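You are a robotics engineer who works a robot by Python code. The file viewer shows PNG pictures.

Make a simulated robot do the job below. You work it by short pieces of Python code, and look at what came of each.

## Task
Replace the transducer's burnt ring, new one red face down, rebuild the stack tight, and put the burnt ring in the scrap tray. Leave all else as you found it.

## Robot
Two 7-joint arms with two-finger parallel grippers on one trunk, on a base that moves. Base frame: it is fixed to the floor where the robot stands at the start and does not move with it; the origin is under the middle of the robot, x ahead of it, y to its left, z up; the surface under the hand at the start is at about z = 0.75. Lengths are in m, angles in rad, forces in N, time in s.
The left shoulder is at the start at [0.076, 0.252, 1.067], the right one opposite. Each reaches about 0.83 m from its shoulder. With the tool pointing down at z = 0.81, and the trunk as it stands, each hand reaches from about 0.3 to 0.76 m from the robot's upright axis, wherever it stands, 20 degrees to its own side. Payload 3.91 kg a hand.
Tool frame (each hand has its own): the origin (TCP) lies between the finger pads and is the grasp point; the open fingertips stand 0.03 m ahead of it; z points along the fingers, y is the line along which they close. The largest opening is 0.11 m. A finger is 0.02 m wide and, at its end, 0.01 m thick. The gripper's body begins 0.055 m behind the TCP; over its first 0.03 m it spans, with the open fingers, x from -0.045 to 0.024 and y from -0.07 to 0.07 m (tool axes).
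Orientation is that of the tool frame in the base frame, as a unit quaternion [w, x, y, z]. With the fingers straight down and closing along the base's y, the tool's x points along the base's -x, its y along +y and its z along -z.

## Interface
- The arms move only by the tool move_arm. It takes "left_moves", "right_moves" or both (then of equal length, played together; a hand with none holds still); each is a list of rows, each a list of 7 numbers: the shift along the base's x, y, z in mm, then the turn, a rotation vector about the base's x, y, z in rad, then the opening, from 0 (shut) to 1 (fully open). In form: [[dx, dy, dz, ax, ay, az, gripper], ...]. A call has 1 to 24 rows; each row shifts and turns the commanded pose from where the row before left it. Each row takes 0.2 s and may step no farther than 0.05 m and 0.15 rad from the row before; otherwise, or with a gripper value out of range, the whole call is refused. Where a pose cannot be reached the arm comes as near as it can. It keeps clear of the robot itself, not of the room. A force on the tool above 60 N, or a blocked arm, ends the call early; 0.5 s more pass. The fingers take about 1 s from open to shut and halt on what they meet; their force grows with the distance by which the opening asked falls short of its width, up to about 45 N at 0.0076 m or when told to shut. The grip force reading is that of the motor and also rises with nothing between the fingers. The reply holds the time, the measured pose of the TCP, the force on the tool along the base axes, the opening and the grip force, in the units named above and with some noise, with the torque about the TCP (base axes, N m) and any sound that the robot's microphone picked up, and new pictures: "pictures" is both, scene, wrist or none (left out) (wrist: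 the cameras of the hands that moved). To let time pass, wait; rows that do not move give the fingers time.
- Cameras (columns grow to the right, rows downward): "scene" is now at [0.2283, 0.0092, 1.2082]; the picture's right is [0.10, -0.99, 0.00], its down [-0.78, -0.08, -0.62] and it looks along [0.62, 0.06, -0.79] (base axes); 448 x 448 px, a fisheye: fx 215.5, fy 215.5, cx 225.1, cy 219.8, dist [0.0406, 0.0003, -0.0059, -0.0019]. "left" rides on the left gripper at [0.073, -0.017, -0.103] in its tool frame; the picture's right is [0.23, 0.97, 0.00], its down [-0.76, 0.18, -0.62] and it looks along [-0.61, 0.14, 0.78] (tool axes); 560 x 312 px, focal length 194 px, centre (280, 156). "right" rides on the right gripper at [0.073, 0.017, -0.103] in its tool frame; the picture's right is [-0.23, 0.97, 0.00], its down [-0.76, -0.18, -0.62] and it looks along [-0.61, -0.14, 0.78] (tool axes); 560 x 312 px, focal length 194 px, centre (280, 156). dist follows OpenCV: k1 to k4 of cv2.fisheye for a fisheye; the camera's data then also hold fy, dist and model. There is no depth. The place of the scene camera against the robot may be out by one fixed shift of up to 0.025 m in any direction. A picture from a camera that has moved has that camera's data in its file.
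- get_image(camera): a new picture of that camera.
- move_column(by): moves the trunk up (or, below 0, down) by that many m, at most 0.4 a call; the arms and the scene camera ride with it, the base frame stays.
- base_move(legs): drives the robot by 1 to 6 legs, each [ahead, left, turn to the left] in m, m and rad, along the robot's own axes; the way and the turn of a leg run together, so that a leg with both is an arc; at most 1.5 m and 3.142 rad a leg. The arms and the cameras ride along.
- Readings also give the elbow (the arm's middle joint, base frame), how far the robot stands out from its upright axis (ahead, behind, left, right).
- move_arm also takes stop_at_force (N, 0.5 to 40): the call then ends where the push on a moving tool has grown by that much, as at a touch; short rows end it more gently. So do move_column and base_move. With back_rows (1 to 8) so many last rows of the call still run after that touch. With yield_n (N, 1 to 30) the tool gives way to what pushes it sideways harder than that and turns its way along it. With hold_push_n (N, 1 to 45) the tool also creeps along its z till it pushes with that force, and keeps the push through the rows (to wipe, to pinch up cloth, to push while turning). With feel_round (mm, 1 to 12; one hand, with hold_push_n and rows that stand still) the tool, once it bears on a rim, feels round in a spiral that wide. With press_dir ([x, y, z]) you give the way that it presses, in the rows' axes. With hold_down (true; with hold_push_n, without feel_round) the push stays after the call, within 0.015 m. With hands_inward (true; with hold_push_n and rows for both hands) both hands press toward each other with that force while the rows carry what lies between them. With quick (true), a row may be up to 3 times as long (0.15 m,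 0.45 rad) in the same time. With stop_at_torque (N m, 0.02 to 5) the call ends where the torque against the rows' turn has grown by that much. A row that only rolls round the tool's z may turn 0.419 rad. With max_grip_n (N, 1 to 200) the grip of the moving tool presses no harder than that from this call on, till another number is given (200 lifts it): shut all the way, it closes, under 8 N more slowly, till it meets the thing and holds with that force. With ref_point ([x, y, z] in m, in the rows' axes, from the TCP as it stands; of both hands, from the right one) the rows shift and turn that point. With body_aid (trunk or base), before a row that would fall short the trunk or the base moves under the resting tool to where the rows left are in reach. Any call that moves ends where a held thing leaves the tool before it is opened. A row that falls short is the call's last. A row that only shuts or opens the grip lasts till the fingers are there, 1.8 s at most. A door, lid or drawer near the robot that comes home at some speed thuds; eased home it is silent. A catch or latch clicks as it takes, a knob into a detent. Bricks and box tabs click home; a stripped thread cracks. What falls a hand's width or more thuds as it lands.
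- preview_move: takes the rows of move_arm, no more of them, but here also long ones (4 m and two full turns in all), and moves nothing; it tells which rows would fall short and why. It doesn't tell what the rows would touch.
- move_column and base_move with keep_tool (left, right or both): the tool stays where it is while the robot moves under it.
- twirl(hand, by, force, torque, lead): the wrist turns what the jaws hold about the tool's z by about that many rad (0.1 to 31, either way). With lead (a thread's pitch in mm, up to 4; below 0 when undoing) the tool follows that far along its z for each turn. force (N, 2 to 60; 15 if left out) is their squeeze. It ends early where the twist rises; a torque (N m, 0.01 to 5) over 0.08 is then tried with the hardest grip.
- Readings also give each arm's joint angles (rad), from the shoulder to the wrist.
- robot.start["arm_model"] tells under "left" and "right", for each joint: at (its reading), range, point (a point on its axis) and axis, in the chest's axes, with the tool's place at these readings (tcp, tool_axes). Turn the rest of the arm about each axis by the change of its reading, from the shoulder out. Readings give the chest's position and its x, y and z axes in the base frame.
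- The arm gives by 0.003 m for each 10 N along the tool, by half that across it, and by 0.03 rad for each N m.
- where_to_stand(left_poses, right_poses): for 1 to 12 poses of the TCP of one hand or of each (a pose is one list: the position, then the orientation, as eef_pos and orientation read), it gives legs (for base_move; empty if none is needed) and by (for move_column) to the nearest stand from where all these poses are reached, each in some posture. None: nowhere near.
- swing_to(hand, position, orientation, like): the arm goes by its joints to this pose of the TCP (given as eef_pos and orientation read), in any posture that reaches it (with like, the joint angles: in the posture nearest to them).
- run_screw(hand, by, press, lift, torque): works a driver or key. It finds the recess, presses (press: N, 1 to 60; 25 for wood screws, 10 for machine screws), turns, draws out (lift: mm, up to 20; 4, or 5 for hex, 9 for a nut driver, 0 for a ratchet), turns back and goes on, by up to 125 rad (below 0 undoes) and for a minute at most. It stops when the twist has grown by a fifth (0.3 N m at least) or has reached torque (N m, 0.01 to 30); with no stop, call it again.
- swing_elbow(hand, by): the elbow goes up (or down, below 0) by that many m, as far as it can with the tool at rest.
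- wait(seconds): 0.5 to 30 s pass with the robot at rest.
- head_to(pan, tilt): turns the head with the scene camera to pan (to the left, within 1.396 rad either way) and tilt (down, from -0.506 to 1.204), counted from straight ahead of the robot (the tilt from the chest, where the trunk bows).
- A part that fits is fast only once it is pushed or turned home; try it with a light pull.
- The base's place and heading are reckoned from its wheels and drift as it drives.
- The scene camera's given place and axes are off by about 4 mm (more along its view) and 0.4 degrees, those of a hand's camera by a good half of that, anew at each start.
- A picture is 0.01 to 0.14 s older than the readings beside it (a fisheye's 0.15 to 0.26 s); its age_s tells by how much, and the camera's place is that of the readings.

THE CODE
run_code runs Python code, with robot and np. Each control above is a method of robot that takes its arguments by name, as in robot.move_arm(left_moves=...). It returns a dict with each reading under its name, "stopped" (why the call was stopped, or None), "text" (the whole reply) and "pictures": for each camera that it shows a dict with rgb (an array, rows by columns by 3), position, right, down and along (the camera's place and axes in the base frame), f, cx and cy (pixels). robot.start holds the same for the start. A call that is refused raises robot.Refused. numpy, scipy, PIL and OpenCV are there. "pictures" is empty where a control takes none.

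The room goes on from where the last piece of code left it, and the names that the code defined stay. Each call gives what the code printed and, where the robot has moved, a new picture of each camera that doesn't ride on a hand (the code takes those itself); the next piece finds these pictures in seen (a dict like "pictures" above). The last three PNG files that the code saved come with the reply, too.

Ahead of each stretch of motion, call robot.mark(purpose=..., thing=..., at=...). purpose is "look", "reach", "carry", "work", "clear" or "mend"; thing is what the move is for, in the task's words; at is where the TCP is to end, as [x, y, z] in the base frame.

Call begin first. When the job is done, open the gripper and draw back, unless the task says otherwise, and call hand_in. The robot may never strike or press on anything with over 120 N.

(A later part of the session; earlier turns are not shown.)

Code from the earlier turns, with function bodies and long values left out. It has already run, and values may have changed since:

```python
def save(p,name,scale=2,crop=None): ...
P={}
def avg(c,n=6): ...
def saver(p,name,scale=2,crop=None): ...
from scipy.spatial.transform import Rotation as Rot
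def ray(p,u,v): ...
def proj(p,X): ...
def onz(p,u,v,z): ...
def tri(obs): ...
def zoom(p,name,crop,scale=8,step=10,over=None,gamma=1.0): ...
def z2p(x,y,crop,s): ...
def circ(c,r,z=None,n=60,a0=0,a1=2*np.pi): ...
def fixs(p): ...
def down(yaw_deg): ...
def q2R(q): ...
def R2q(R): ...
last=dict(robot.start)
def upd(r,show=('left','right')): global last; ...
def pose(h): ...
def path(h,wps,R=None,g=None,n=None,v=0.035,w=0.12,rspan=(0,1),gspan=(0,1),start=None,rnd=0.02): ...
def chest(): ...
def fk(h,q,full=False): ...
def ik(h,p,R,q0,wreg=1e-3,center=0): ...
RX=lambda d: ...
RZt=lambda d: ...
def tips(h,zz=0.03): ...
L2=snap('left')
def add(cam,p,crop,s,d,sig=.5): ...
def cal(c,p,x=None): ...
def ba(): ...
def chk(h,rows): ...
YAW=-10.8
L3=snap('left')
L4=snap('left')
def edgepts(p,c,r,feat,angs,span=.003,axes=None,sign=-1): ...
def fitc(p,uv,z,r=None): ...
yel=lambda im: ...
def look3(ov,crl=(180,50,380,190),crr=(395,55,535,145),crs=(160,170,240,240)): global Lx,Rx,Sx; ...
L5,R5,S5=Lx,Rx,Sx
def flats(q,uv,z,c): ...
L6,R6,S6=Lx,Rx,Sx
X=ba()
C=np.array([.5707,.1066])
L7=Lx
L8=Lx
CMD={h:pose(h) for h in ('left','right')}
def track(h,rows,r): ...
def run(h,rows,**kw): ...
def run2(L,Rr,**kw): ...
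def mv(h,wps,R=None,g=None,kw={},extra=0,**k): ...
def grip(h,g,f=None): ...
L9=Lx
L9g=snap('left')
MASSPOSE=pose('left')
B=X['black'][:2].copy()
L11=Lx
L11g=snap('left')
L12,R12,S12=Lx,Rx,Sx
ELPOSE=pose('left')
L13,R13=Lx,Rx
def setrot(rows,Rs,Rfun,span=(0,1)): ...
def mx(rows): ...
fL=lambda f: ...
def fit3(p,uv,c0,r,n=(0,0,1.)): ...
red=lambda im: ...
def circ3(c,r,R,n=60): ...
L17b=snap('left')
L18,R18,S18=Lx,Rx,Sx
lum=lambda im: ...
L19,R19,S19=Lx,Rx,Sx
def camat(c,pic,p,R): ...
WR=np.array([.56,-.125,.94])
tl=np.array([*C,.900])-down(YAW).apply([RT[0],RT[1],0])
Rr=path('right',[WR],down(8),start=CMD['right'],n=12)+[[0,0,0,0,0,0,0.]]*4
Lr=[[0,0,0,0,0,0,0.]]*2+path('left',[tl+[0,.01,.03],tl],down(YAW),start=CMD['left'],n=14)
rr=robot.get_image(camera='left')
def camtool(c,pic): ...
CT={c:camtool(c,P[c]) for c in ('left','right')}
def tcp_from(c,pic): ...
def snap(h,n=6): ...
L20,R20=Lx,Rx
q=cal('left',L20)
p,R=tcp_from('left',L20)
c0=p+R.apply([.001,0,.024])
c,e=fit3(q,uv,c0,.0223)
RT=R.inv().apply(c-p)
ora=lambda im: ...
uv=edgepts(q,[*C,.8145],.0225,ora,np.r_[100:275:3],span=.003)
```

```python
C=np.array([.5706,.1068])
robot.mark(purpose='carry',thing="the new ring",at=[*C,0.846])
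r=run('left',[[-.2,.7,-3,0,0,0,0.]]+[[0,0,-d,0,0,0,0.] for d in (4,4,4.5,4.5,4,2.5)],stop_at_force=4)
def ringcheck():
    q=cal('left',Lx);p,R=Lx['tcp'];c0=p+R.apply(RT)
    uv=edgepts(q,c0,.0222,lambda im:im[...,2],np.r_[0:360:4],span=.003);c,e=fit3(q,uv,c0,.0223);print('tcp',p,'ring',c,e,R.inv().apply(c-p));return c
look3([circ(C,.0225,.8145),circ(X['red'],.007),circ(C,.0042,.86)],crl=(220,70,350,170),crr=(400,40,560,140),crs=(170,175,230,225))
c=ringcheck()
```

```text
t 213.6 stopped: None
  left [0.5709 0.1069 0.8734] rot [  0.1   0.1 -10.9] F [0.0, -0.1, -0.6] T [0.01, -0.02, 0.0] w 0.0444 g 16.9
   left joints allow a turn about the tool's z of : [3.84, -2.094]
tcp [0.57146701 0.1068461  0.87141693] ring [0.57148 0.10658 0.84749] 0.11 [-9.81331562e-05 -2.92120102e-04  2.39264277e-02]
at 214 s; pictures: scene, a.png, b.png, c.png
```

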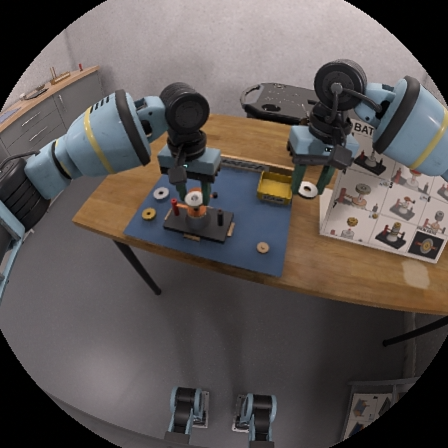

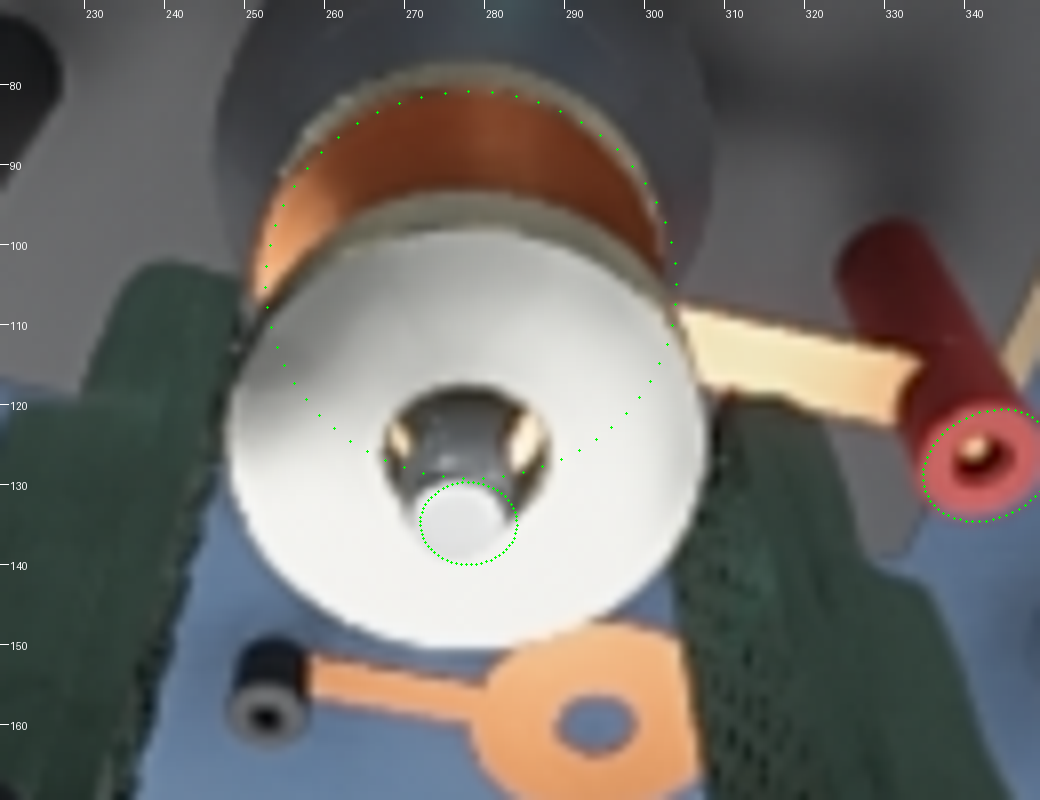

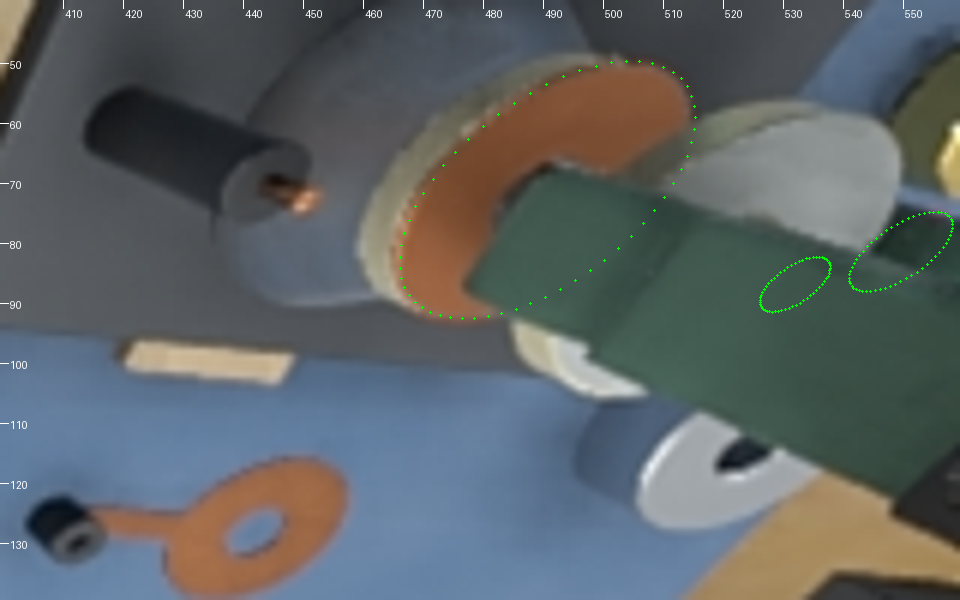

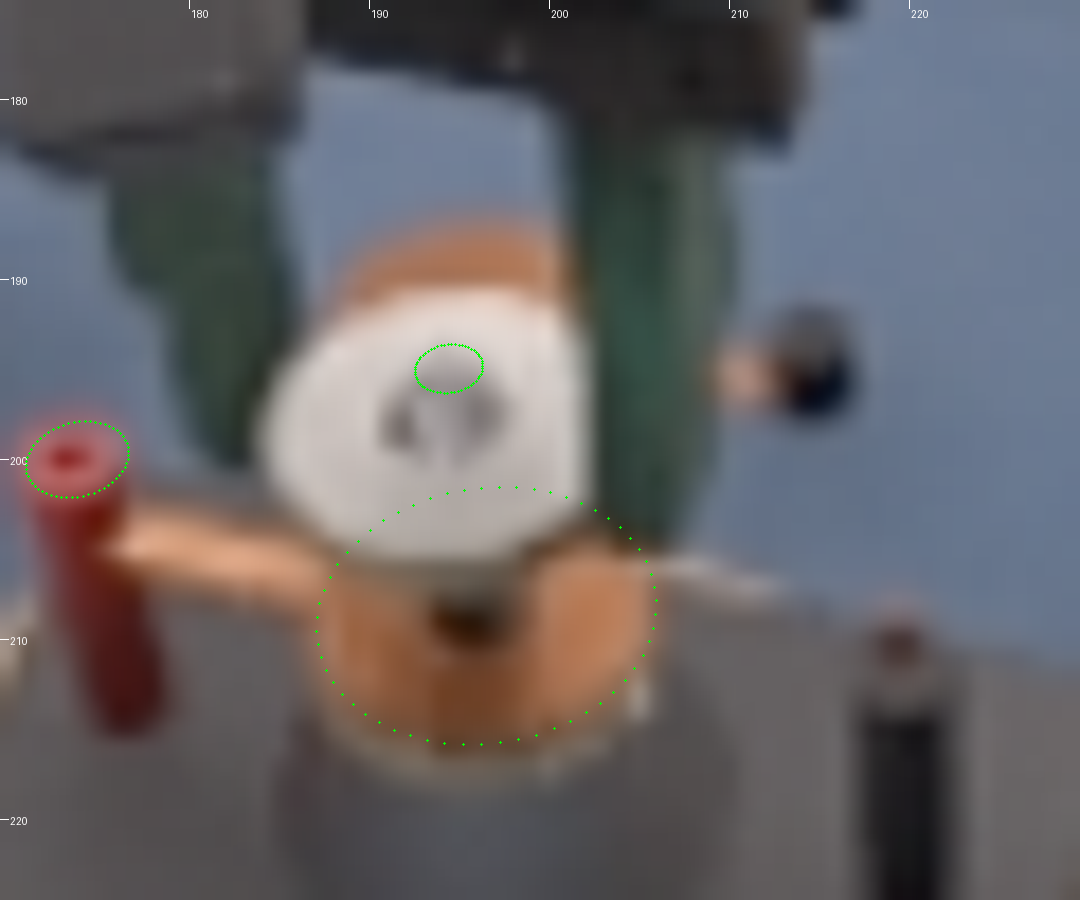

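```python
r=run('left',[[-.5,-.6,-.5,0,0,0,0.]]+[[0,0,-d,0,0,0,0.] for d in (1.5,1.5,1.5,2,3,3,3,3,2,2,1.5,1,1,1,1,1,1)],stop_at_force=3)
look3([circ(C,.0225,.8222),circ(X['red'],.007),circ(C,.0042,.86)],crl=(220,70,350,180),crr=(400,40,560,140),crs=(170,175,230,225))
c=ringcheck()
```

```text
t 217.5 stopped: stopped in row 17 (left hand): the force on the tool changed by as much as was asked; the commanded pose now lies on the row's line, as far along as the tool got
  left [0.5697 0.1062 0.8459] rot [  0.1   0.1 -10.9] F [0.0, -0.5, 0.3] T [-0.06, 0.01, 0.02] w 0.0444 g 16.8
   left joints allow a turn about the tool's z of : [3.84, -2.094]
   stopped in row 17 (left hand) : the force on the tool changed by as much as was asked; the commanded pose now lies on the row's line, as far along as the tool got
tcp [0.56974988 0.10696886 0.84619847] ring [0.56953 0.10674 0.82265] 0.12 [ 0.00013218 -0.00029669  0.02354837]
at 217 s; pictures: scene, a.png, b.png, c.png
```

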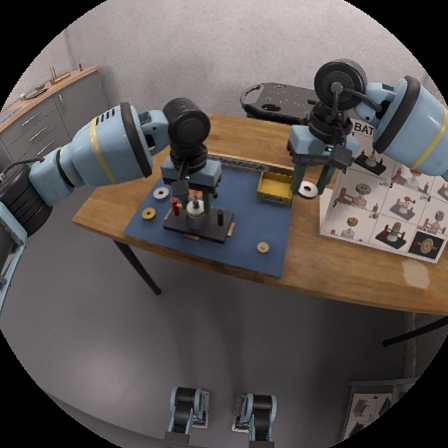

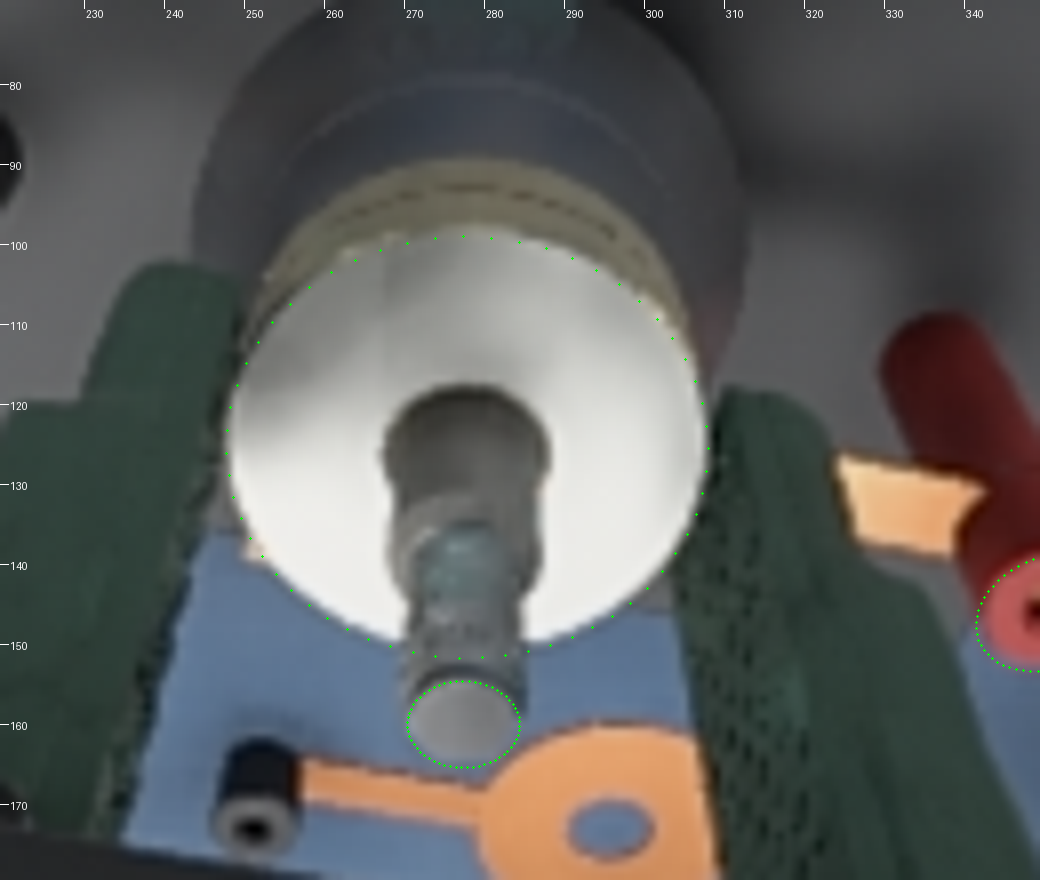

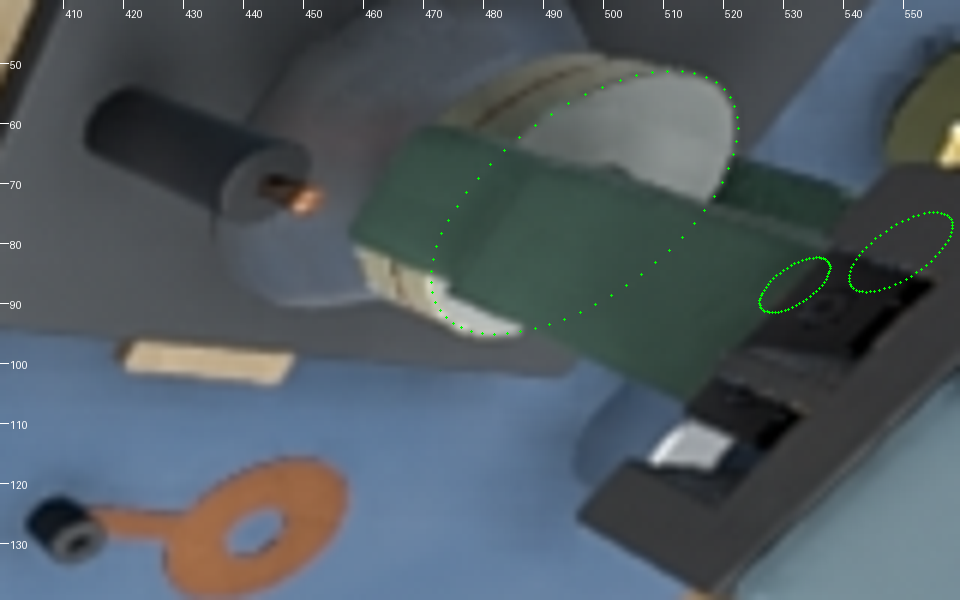

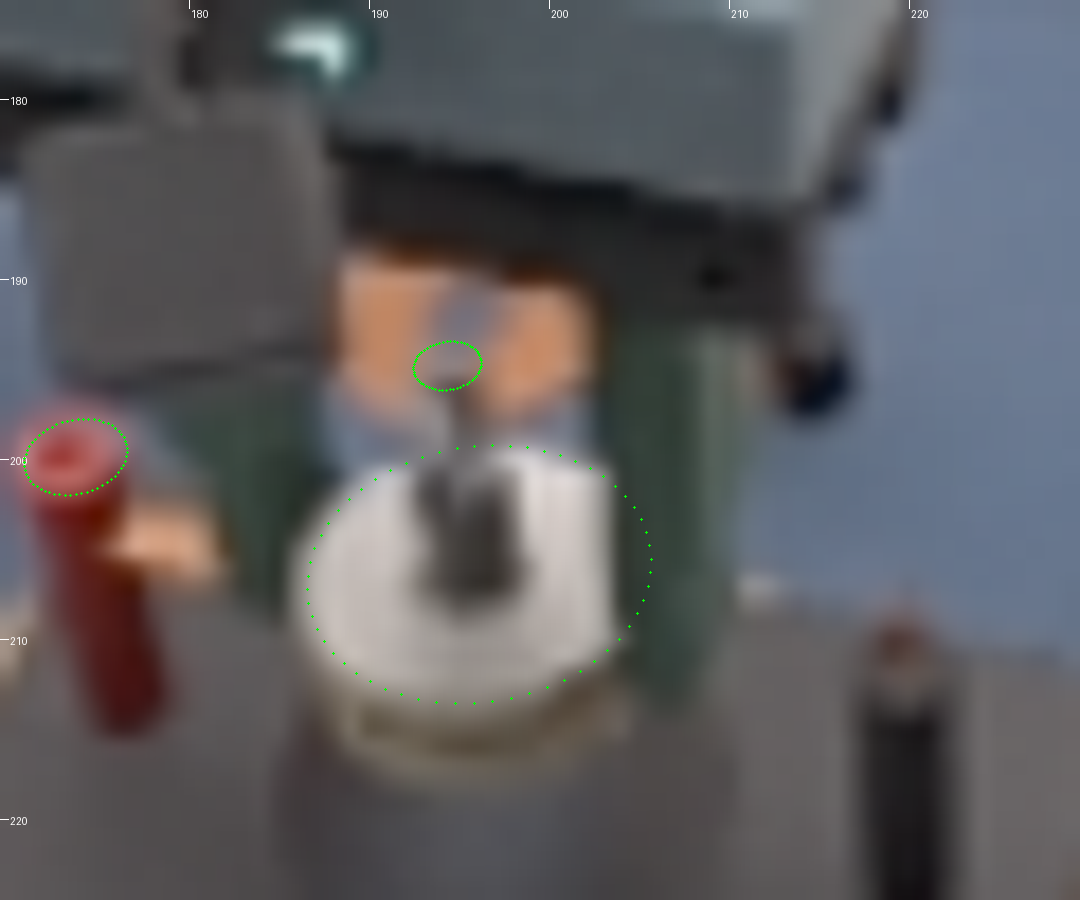

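```python
robot.mark(purpose='clear',thing="the new ring",at=[*C,0.9])
grip('left',.5)
pe=ELPOSE[0]
robot.mark(purpose='reach',thing="the black electrode",at=list(pe))
p=CMD['left'][0]
mv('left',[[p[0],p[1],.91],[pe[0],pe[1],.905],pe+[0,0,.0003]],down(-10.5),.24,rnd=.035,gspan=(.35,.7),n=16)
look3([tips('left')],crl=(230,70,400,180),crr=(230,70,340,170),crs=None)
zoom(cal('left',L13),'c.png',(230,70,400,180),6);print(Lx['tcp'][0],tcp_from('left',L13)[0])
```

```text
t 218.0 stopped: None
  left [0.5697 0.1061 0.8458] rot [  0.1   0.1 -10.9] F [0.4, 0.1, 0.6] T [-0.03, 0.01, -0.01] w 0.0554 g 0.0
   left_mean force : [-0.11, -0.26, 0.06]
   right_mean force : [0.04, 0.12, -0.83]
   left joints allow a turn about the tool's z of : [3.84, -2.094]
t 221.6 stopped: None
  left [0.6679 0.0759 0.7947] rot [  0.1   0.1 -10.7] F [0.4, 0.0, -0.4] T [0.02, -0.02, 0.05] w 0.0276 g 0.1
   left joints allow a turn about the tool's z of : [3.491, -2.443]
[0.66737247 0.07706633 0.79415681] [0.66581079 0.07779196 0.79265943]
at 222 s; pictures: scene, a.png, b.png, c.png
```

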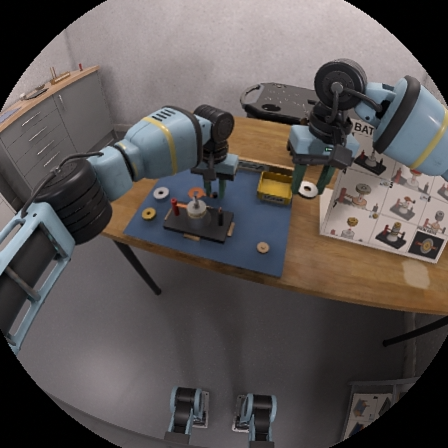

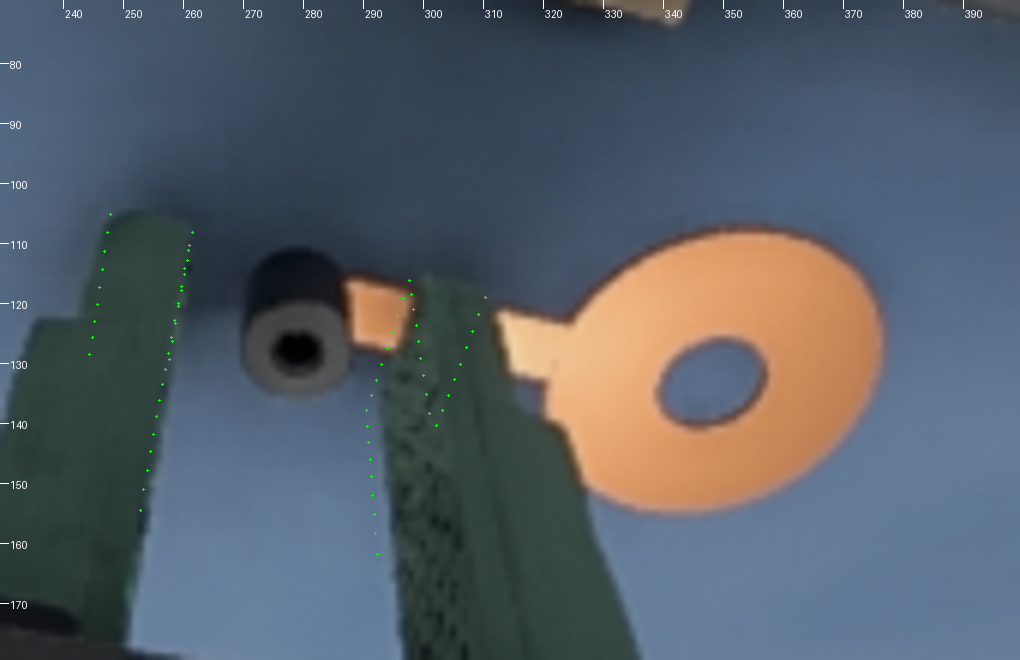

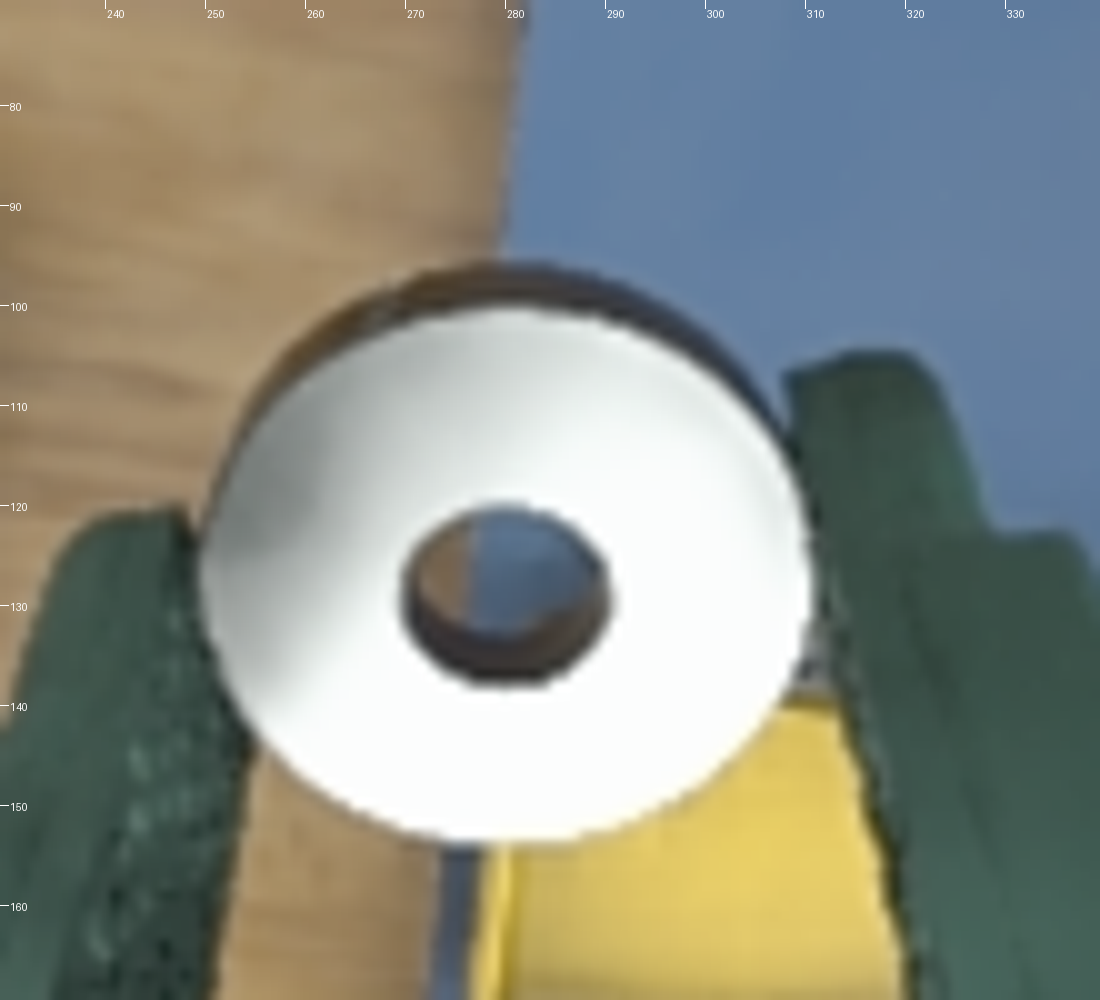

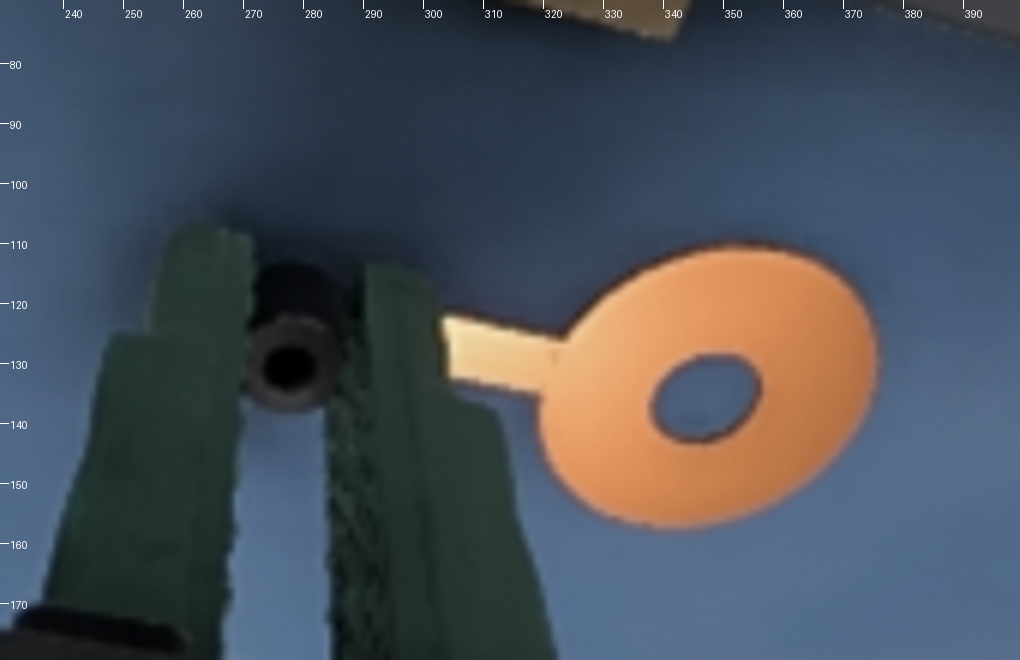

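```python
run('left',[[-1.6,.8,-.8,0,0,0,.19]])
grip('left',0,25)
L21=snap('left')
robot.mark(purpose='carry',thing="the black electrode",at=[*B,0.856])
p=CMD['left'][0]
mv('left',[[p[0],p[1],.915],[.5598,.0497,.915],[.5598,.0497,.899]],down(-11),rnd=.04,n=16)
look3([circ(C,.0042,.86),circ(B,.002,.832),circ(C,.0225,.8222)],crl=(240,60,400,180),crr=(400,40,560,140),crs=None)
zoom(cal('left',L12),'c.png',(240,60,400,180),6,over=[circ(C,.0042,.86),circ(B,.002,.832),circ(C,.0225,.8222)]);print(Lx['tcp'][0],tcp_from('left',L12)[0])
```

```text
t 222.3 stopped: None
  left [0.665  0.0779 0.7952] rot [  0.1   0.  -10.6] F [0.4, -0.3, 0.3] T [0.02, 0.02, -0.02] w 0.0207 g 0.0
   left joints allow a turn about the tool's z of : [3.491, -2.443]
t 223.1 stopped: None
  left [0.665  0.0778 0.7951] rot [  0.1   0.1 -10.6] F [0.6, -0.7, 0.6] T [-0.01, 0.0, 0.0] w 0.0124 g 24.2
   left_mean force : [0.12, 0.05, -0.22]
   right_mean force : [0.29, 0.26, -0.9]
   left joints allow a turn about the tool's z of : [3.491, -2.443]
t 226.7 stopped: None
  left [0.5597 0.0498 0.8992] rot [ -0.3  -0.1 -10.9] F [0.1, 0.5, 0.5] T [0.0, -0.03, -0.02] w 0.0123 g 23.8
   left joints allow a turn about the tool's z of : [3.84, -2.094]
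[0.55940584 0.05011976 0.89842813] [0.56035395 0.05260862 0.90300361]
at 227 s; pictures: scene, a.png, b.png, c.png
```

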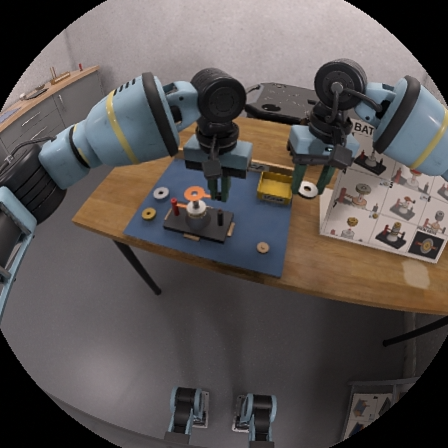

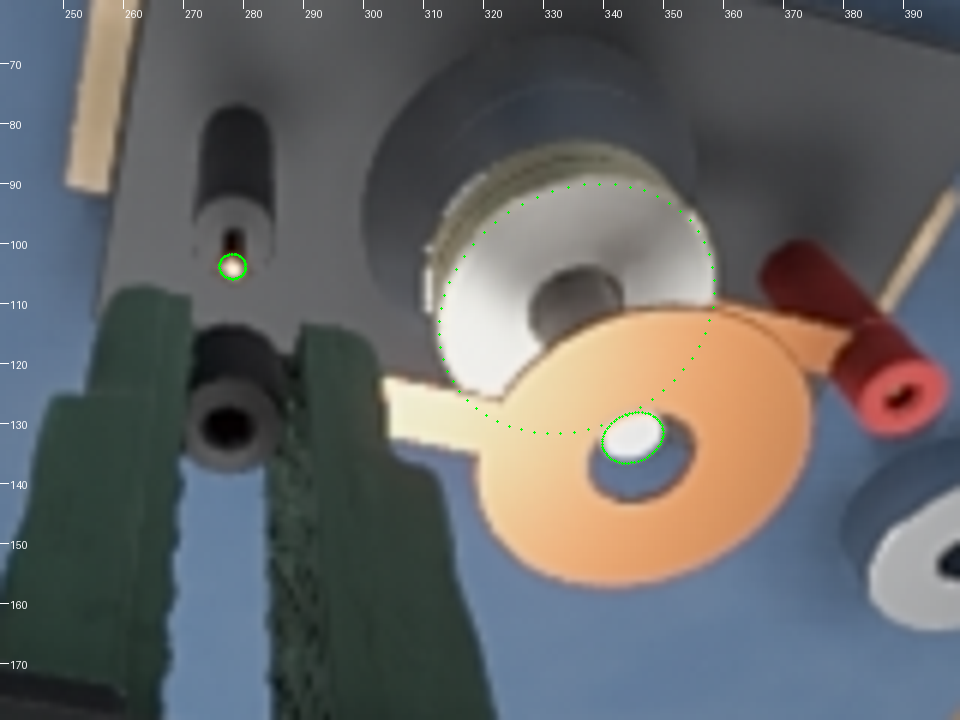

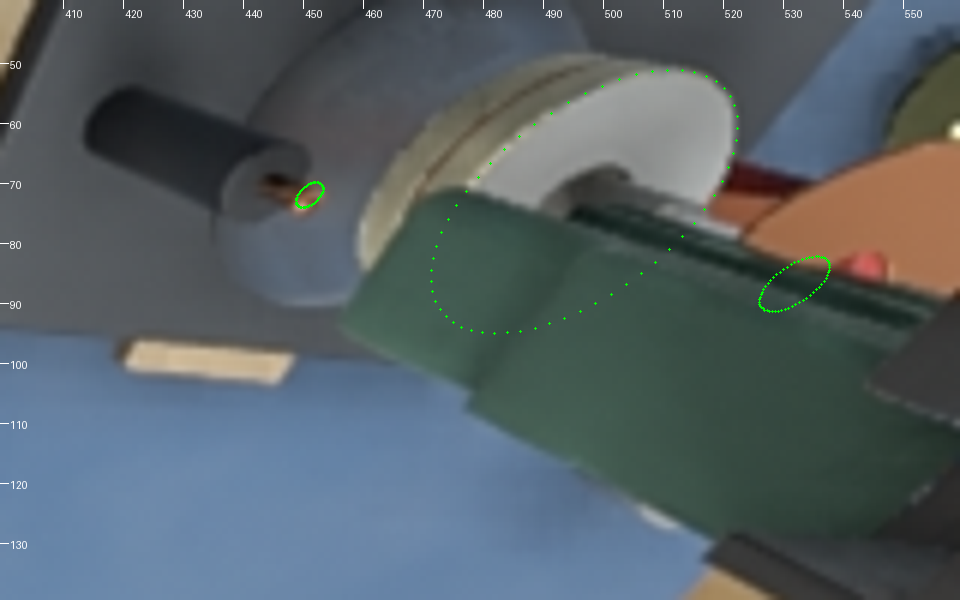

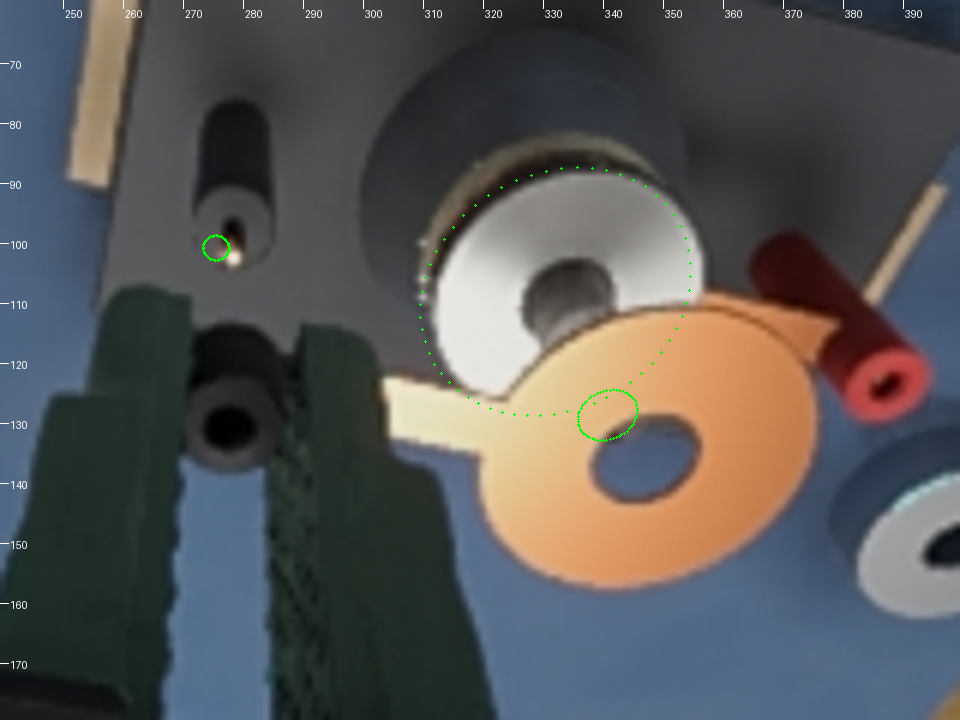

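```python
L22=Lx
def tq(c,pic): o=dict(CT[c]);o['rgb']=pic['rgb'];return o
for nm,pic in (('L11g',L11g),('L12',L12),('L22',L22)):
    q=tq('left',pic);c0=np.array([0,.058,.0328])
    uv=edgepts(q,c0,.0225,yel,np.r_[30:75:3,110:235:3],span=.003);print(nm,fitc(q,uv,.0328),fit3(q,uv,c0,.0228))
q=cal('left',L22);p,R=L22['tcp']
print('hole',onz(q,*z2p(642,457,(240,60),6),p[2]-.0328),'stud',onz(q,*z2p(633,437,(240,60),6),.860))
print('plug',onz(q,*z2p(228,427,(240,60),6),p[2]-.0196),'pin',onz(q,*z2p(232,267,(240,60),6),.832))
zoom(tq('left',L11g),'a.png',(240,60,400,180),6)
```

```text
L11g (array([-0.00019,  0.05861,  0.02283]), 0.11) (array([-9.000e-05,  5.850e-02,  3.265e-02]), 0.09)
L12 (array([-0.00016,  0.05837,  0.02271]), 0.09) (array([-0.00039,  0.05861,  0.03327]), 0.08)
L22 (array([-0.00022,  0.05784,  0.02246]), 0.05) (array([-0.00122,  0.05888,  0.03473]), 0.04)
hole [0.57012195 0.10651584 0.86562813] stud [0.57038974 0.10678218 0.86      ]
plug [0.56002869 0.04948438 0.87882813] pin [0.55999579 0.04927543 0.832     ]
at 227 s; pictures: a.png
```

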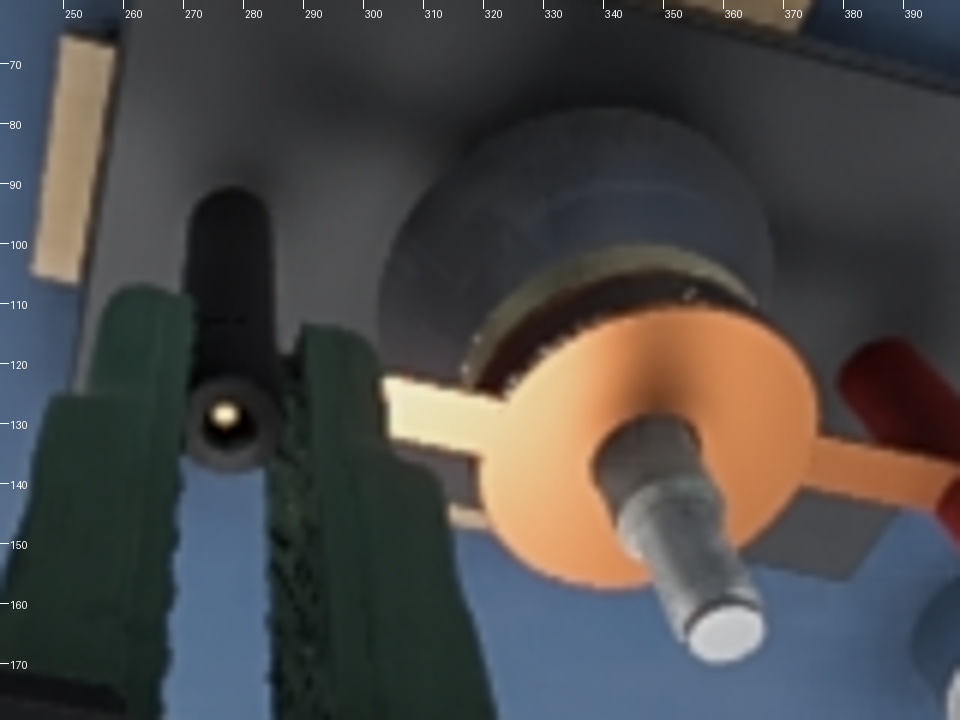

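```python
robot.mark(purpose='carry',thing="the black electrode",at=[*B,0.856])
r=run('left',[[0,0,-d,0,0,0,0.] for d in (2,3,4,4.5,4.5,4,3)],stop_at_force=2.5)
look3([circ(C,.0042,.86),circ(B,.002,.832),circ(C,.0062,.837)],crl=(260,90,390,175),crr=(420,40,560,130),crs=(175,175,235,225))
print(Lx['tcp'][0])
```

```text
t 228.5 stopped: None
  left [0.5595 0.0492 0.8733] rot [ -0.3  -0.1 -11. ] F [-0.4, -0.4, -0.4] T [0.01, 0.05, 0.02] w 0.0123 g 23.4
   left joints allow a turn about the tool's z of : [3.84, -2.094]
[0.55990277 0.04993437 0.87265399]
at 229 s; pictures: scene, a.png, b.png, c.png
```

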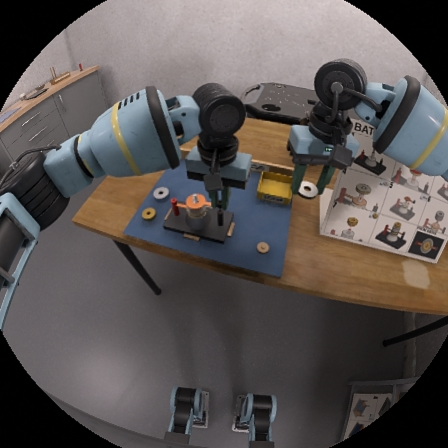

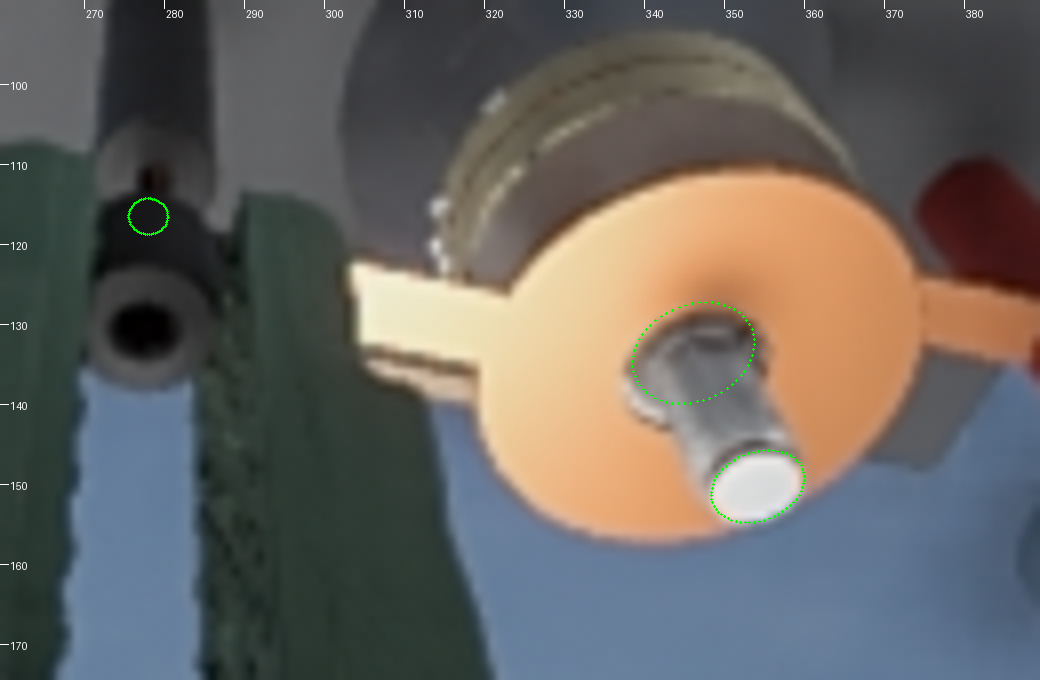

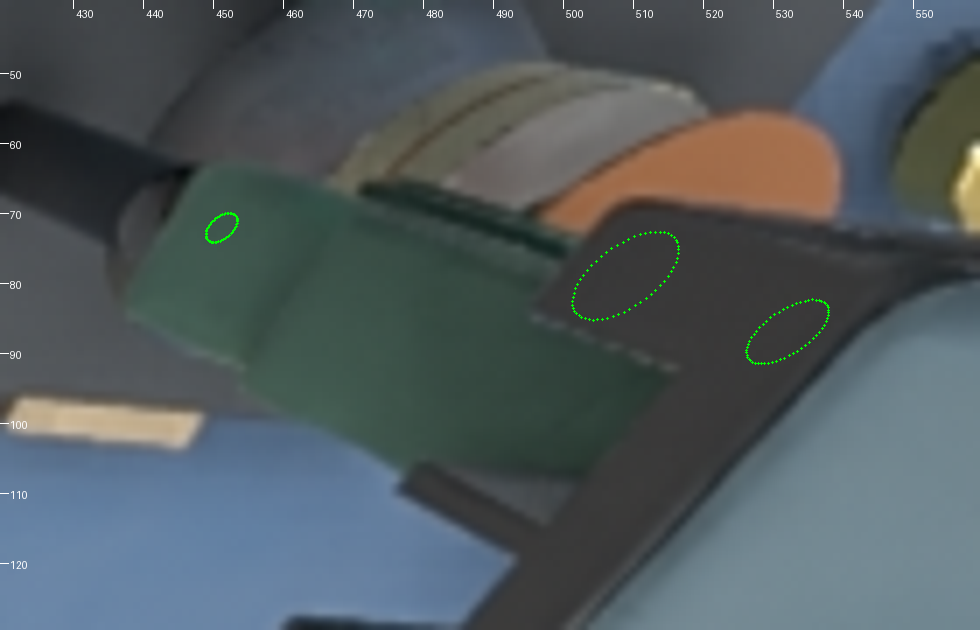

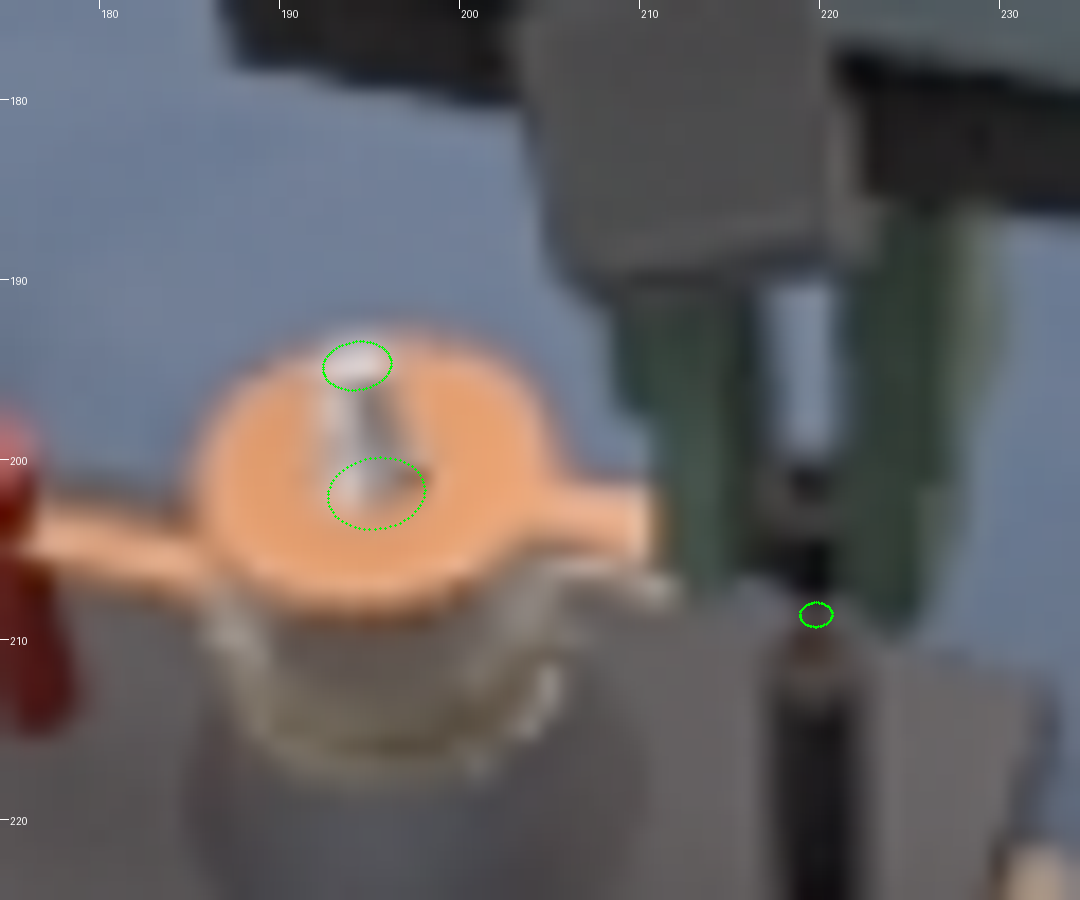

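```python
r=run('left',[[0,0,-d,0,0,0,0.] for d in (1,1,1.5,1.5,1.5,1,1,1,1.5,1.5,1.5,1.5,1,1,1,1,1,1)],stop_at_force=3)
look3([circ(C,.0042,.86),circ(X['black'],.007),circ(C,.0225,.8232)],crl=(240,60,400,180),crr=(420,40,560,130),crs=(175,175,235,225))
print(Lx['tcp'][0])
```

```text
t 232.2 stopped: stopped in row 16 (left hand): the force on the tool changed by as much as was asked; the commanded pose now lies on the row's line, as far along as the tool got
  left [0.5599 0.0499 0.8582] rot [ -0.1  -0.2 -11. ] F [-0.7, -0.4, 0.0] T [0.05, -0.02, 0.0] w 0.0123 g 24.2
   left joints allow a turn about the tool's z of : [3.84, -2.094]
   stopped in row 16 (left hand) : the force on the tool changed by as much as was asked; the commanded pose now lies on the row's line, as far along as the tool got
[0.55974602 0.05200418 0.85682536]
at 232 s; pictures: scene, a.png, b.png, c.png
```

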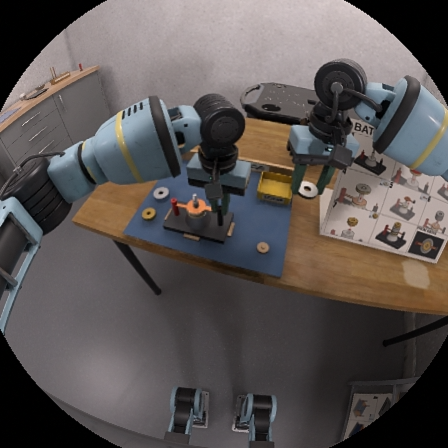

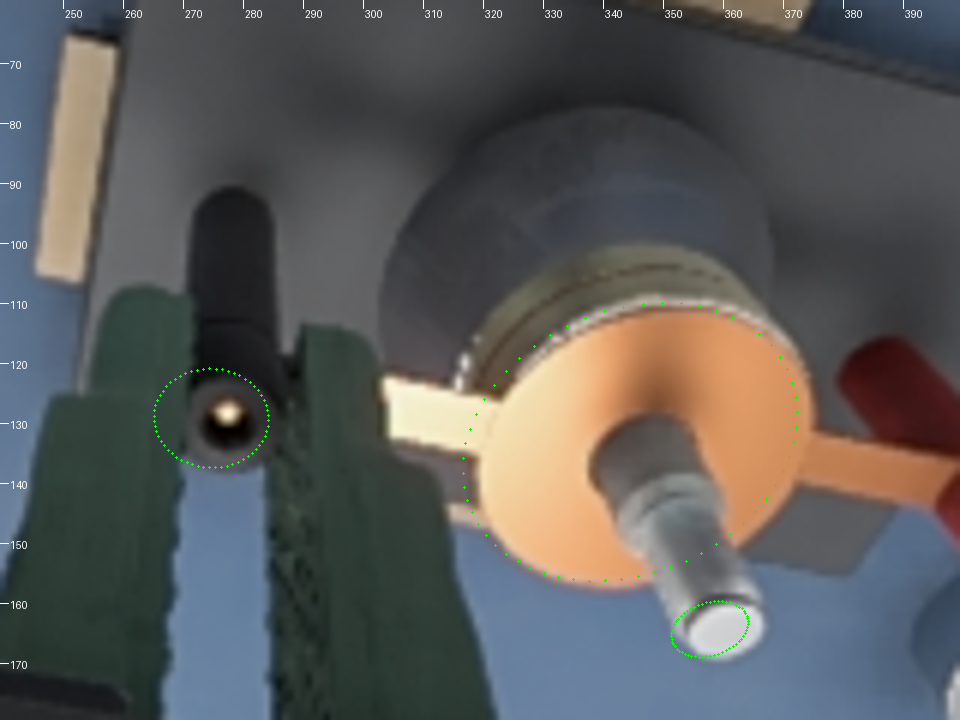

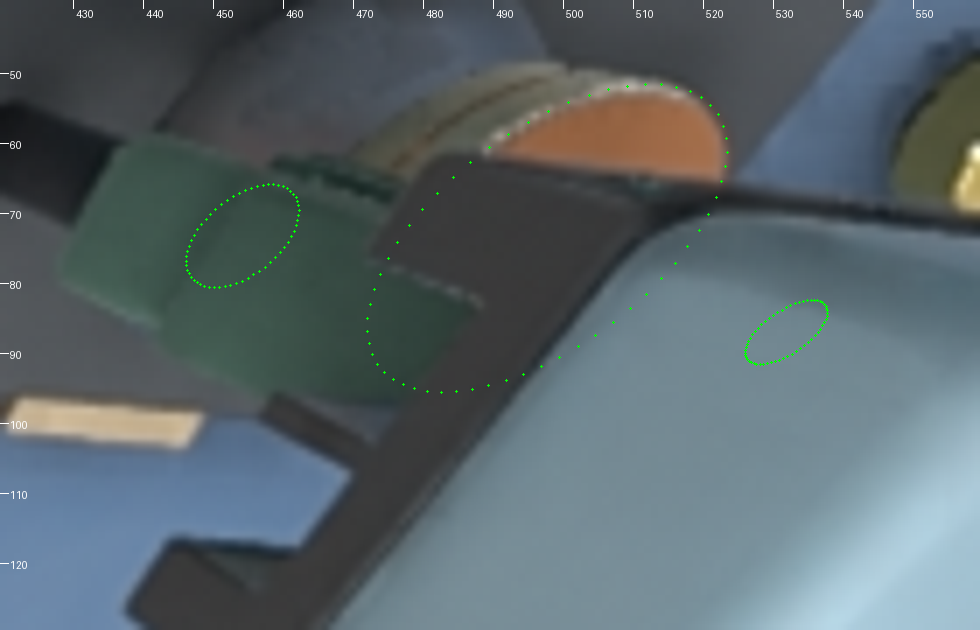

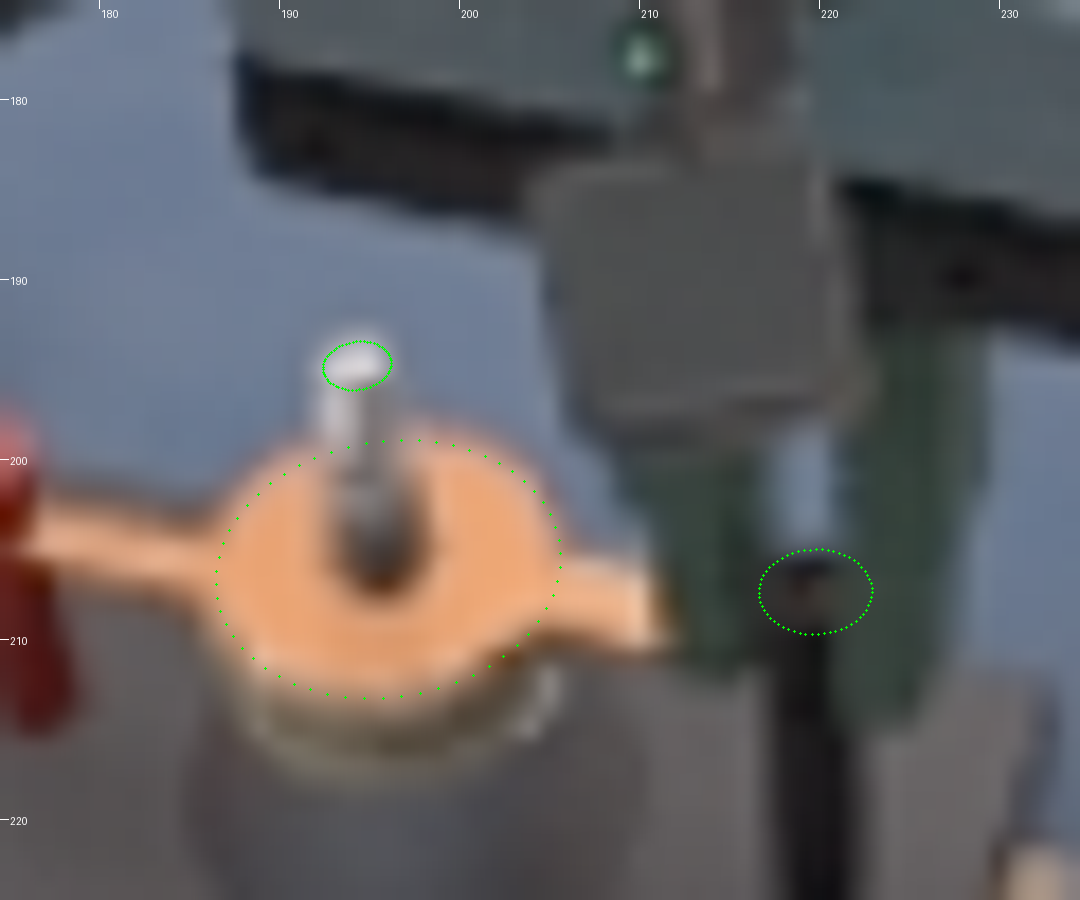

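```python
robot.mark(purpose='clear',thing="the black electrode",at=[*B,0.9])
grip('left',.21)
pm=MASSPOSE[0]
robot.mark(purpose='reach',thing="the stack's steel mass",at=list(pm))
p=CMD['left'][0]
mv('left',[[p[0],p[1],.918],[pm[0],pm[1],.91],pm+[0,0,.0003]],down(YAW),.54,rnd=.03,gspan=(.25,.65),n=17)
L23=snap('left');q=tq('left',L23)
c0=np.array([0,0,.0153]);uv=edgepts(q,c0,.022,red,np.r_[0:360:5],span=.004);print(fitc(q,uv,.0153))
grip('left',0,25)
L24=snap('left');q=tq('left',L24);uv=edgepts(q,c0,.022,red,np.r_[0:360:5],span=.004);MT,_=fitc(q,uv,.0153);print(MT,_)
q=tq('left',L9g);uv=edgepts(q,c0,.022,red,np.r_[0:360:5],span=.004);print('before',fitc(q,uv,.0153))
assert .041<last['left_gripper_width']<.046
tl=np.r_[C,.905]-down(YAW).apply([MT[0],MT[1],0])
robot.mark(purpose='carry',thing="the stack's steel mass",at=[*C,.861])
p=CMD['left'][0]
mv('left',[[p[0],p[1],.92],[tl[0],tl[1],.92],tl],down(YAW),rnd=.04,n=16)
look3([circ(C,.0042,.86),circ(X['black'],.007),circ(X['red'],.007),circ(C,.0225,.8232)],crl=(190,50,360,180),crr=(420,40,560,130),crs=(170,170,235,225))
print(Lx['tcp'][0])
```

```text
t 232.8 stopped: None
  left [0.56   0.0499 0.8581] rot [ -0.1  -0.2 -11. ] F [-1.0, 0.4, -0.2] T [0.01, -0.01, 0.0] w 0.0231 g 0.0
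   left_mean force : [0.22, -0.07, 0.27]
   right_mean force : [-0.15, -0.1, -0.91]
   left joints allow a turn about the tool's z of : [3.84, -2.094]
t 236.5 stopped: None
  left [0.6488 0.2265 0.7975] rot [ -0.1   0.1 -10.9] F [-0.3, 0.0, 0.1] T [0.01, 0.01, -0.01] w 0.0602 g 0.1
   left joints allow a turn about the tool's z of : [3.316, -2.618]
(array([0.00016, 0.00218, 0.02229]), 0.15)
t 237.7 stopped: None
  left [0.65   0.227  0.7984] rot [ -0.2   0.2 -10.6] F [-0.3, -0.4, -0.5] T [0.0, 0.05, -0.02] w 0.0434 g 23.3
   left_mean force : [0.08, -0.02, 0.08]
   right_mean force : [-0.01, -0.04, -0.7]
   left joints allow a turn about the tool's z of : [3.316, -2.618]
[ 0.00032 -0.00051  0.02218] 0.16
before (array([ 0.00131, -0.00059,  0.02221]), 0.14)
t 241.3 stopped: None
  left [0.5715 0.1076 0.9032] rot [ -0.2   0.1 -10.6] F [0.4, 0.1, -2.6] T [-0.03, 0.01, 0.01] w 0.0434 g 23.2
   left joints allow a turn about the tool's z of : [3.84, -2.094]
[0.57115027 0.1097332  0.90336406]
at 241 s; pictures: scene, a.png, b.png, c.png
```

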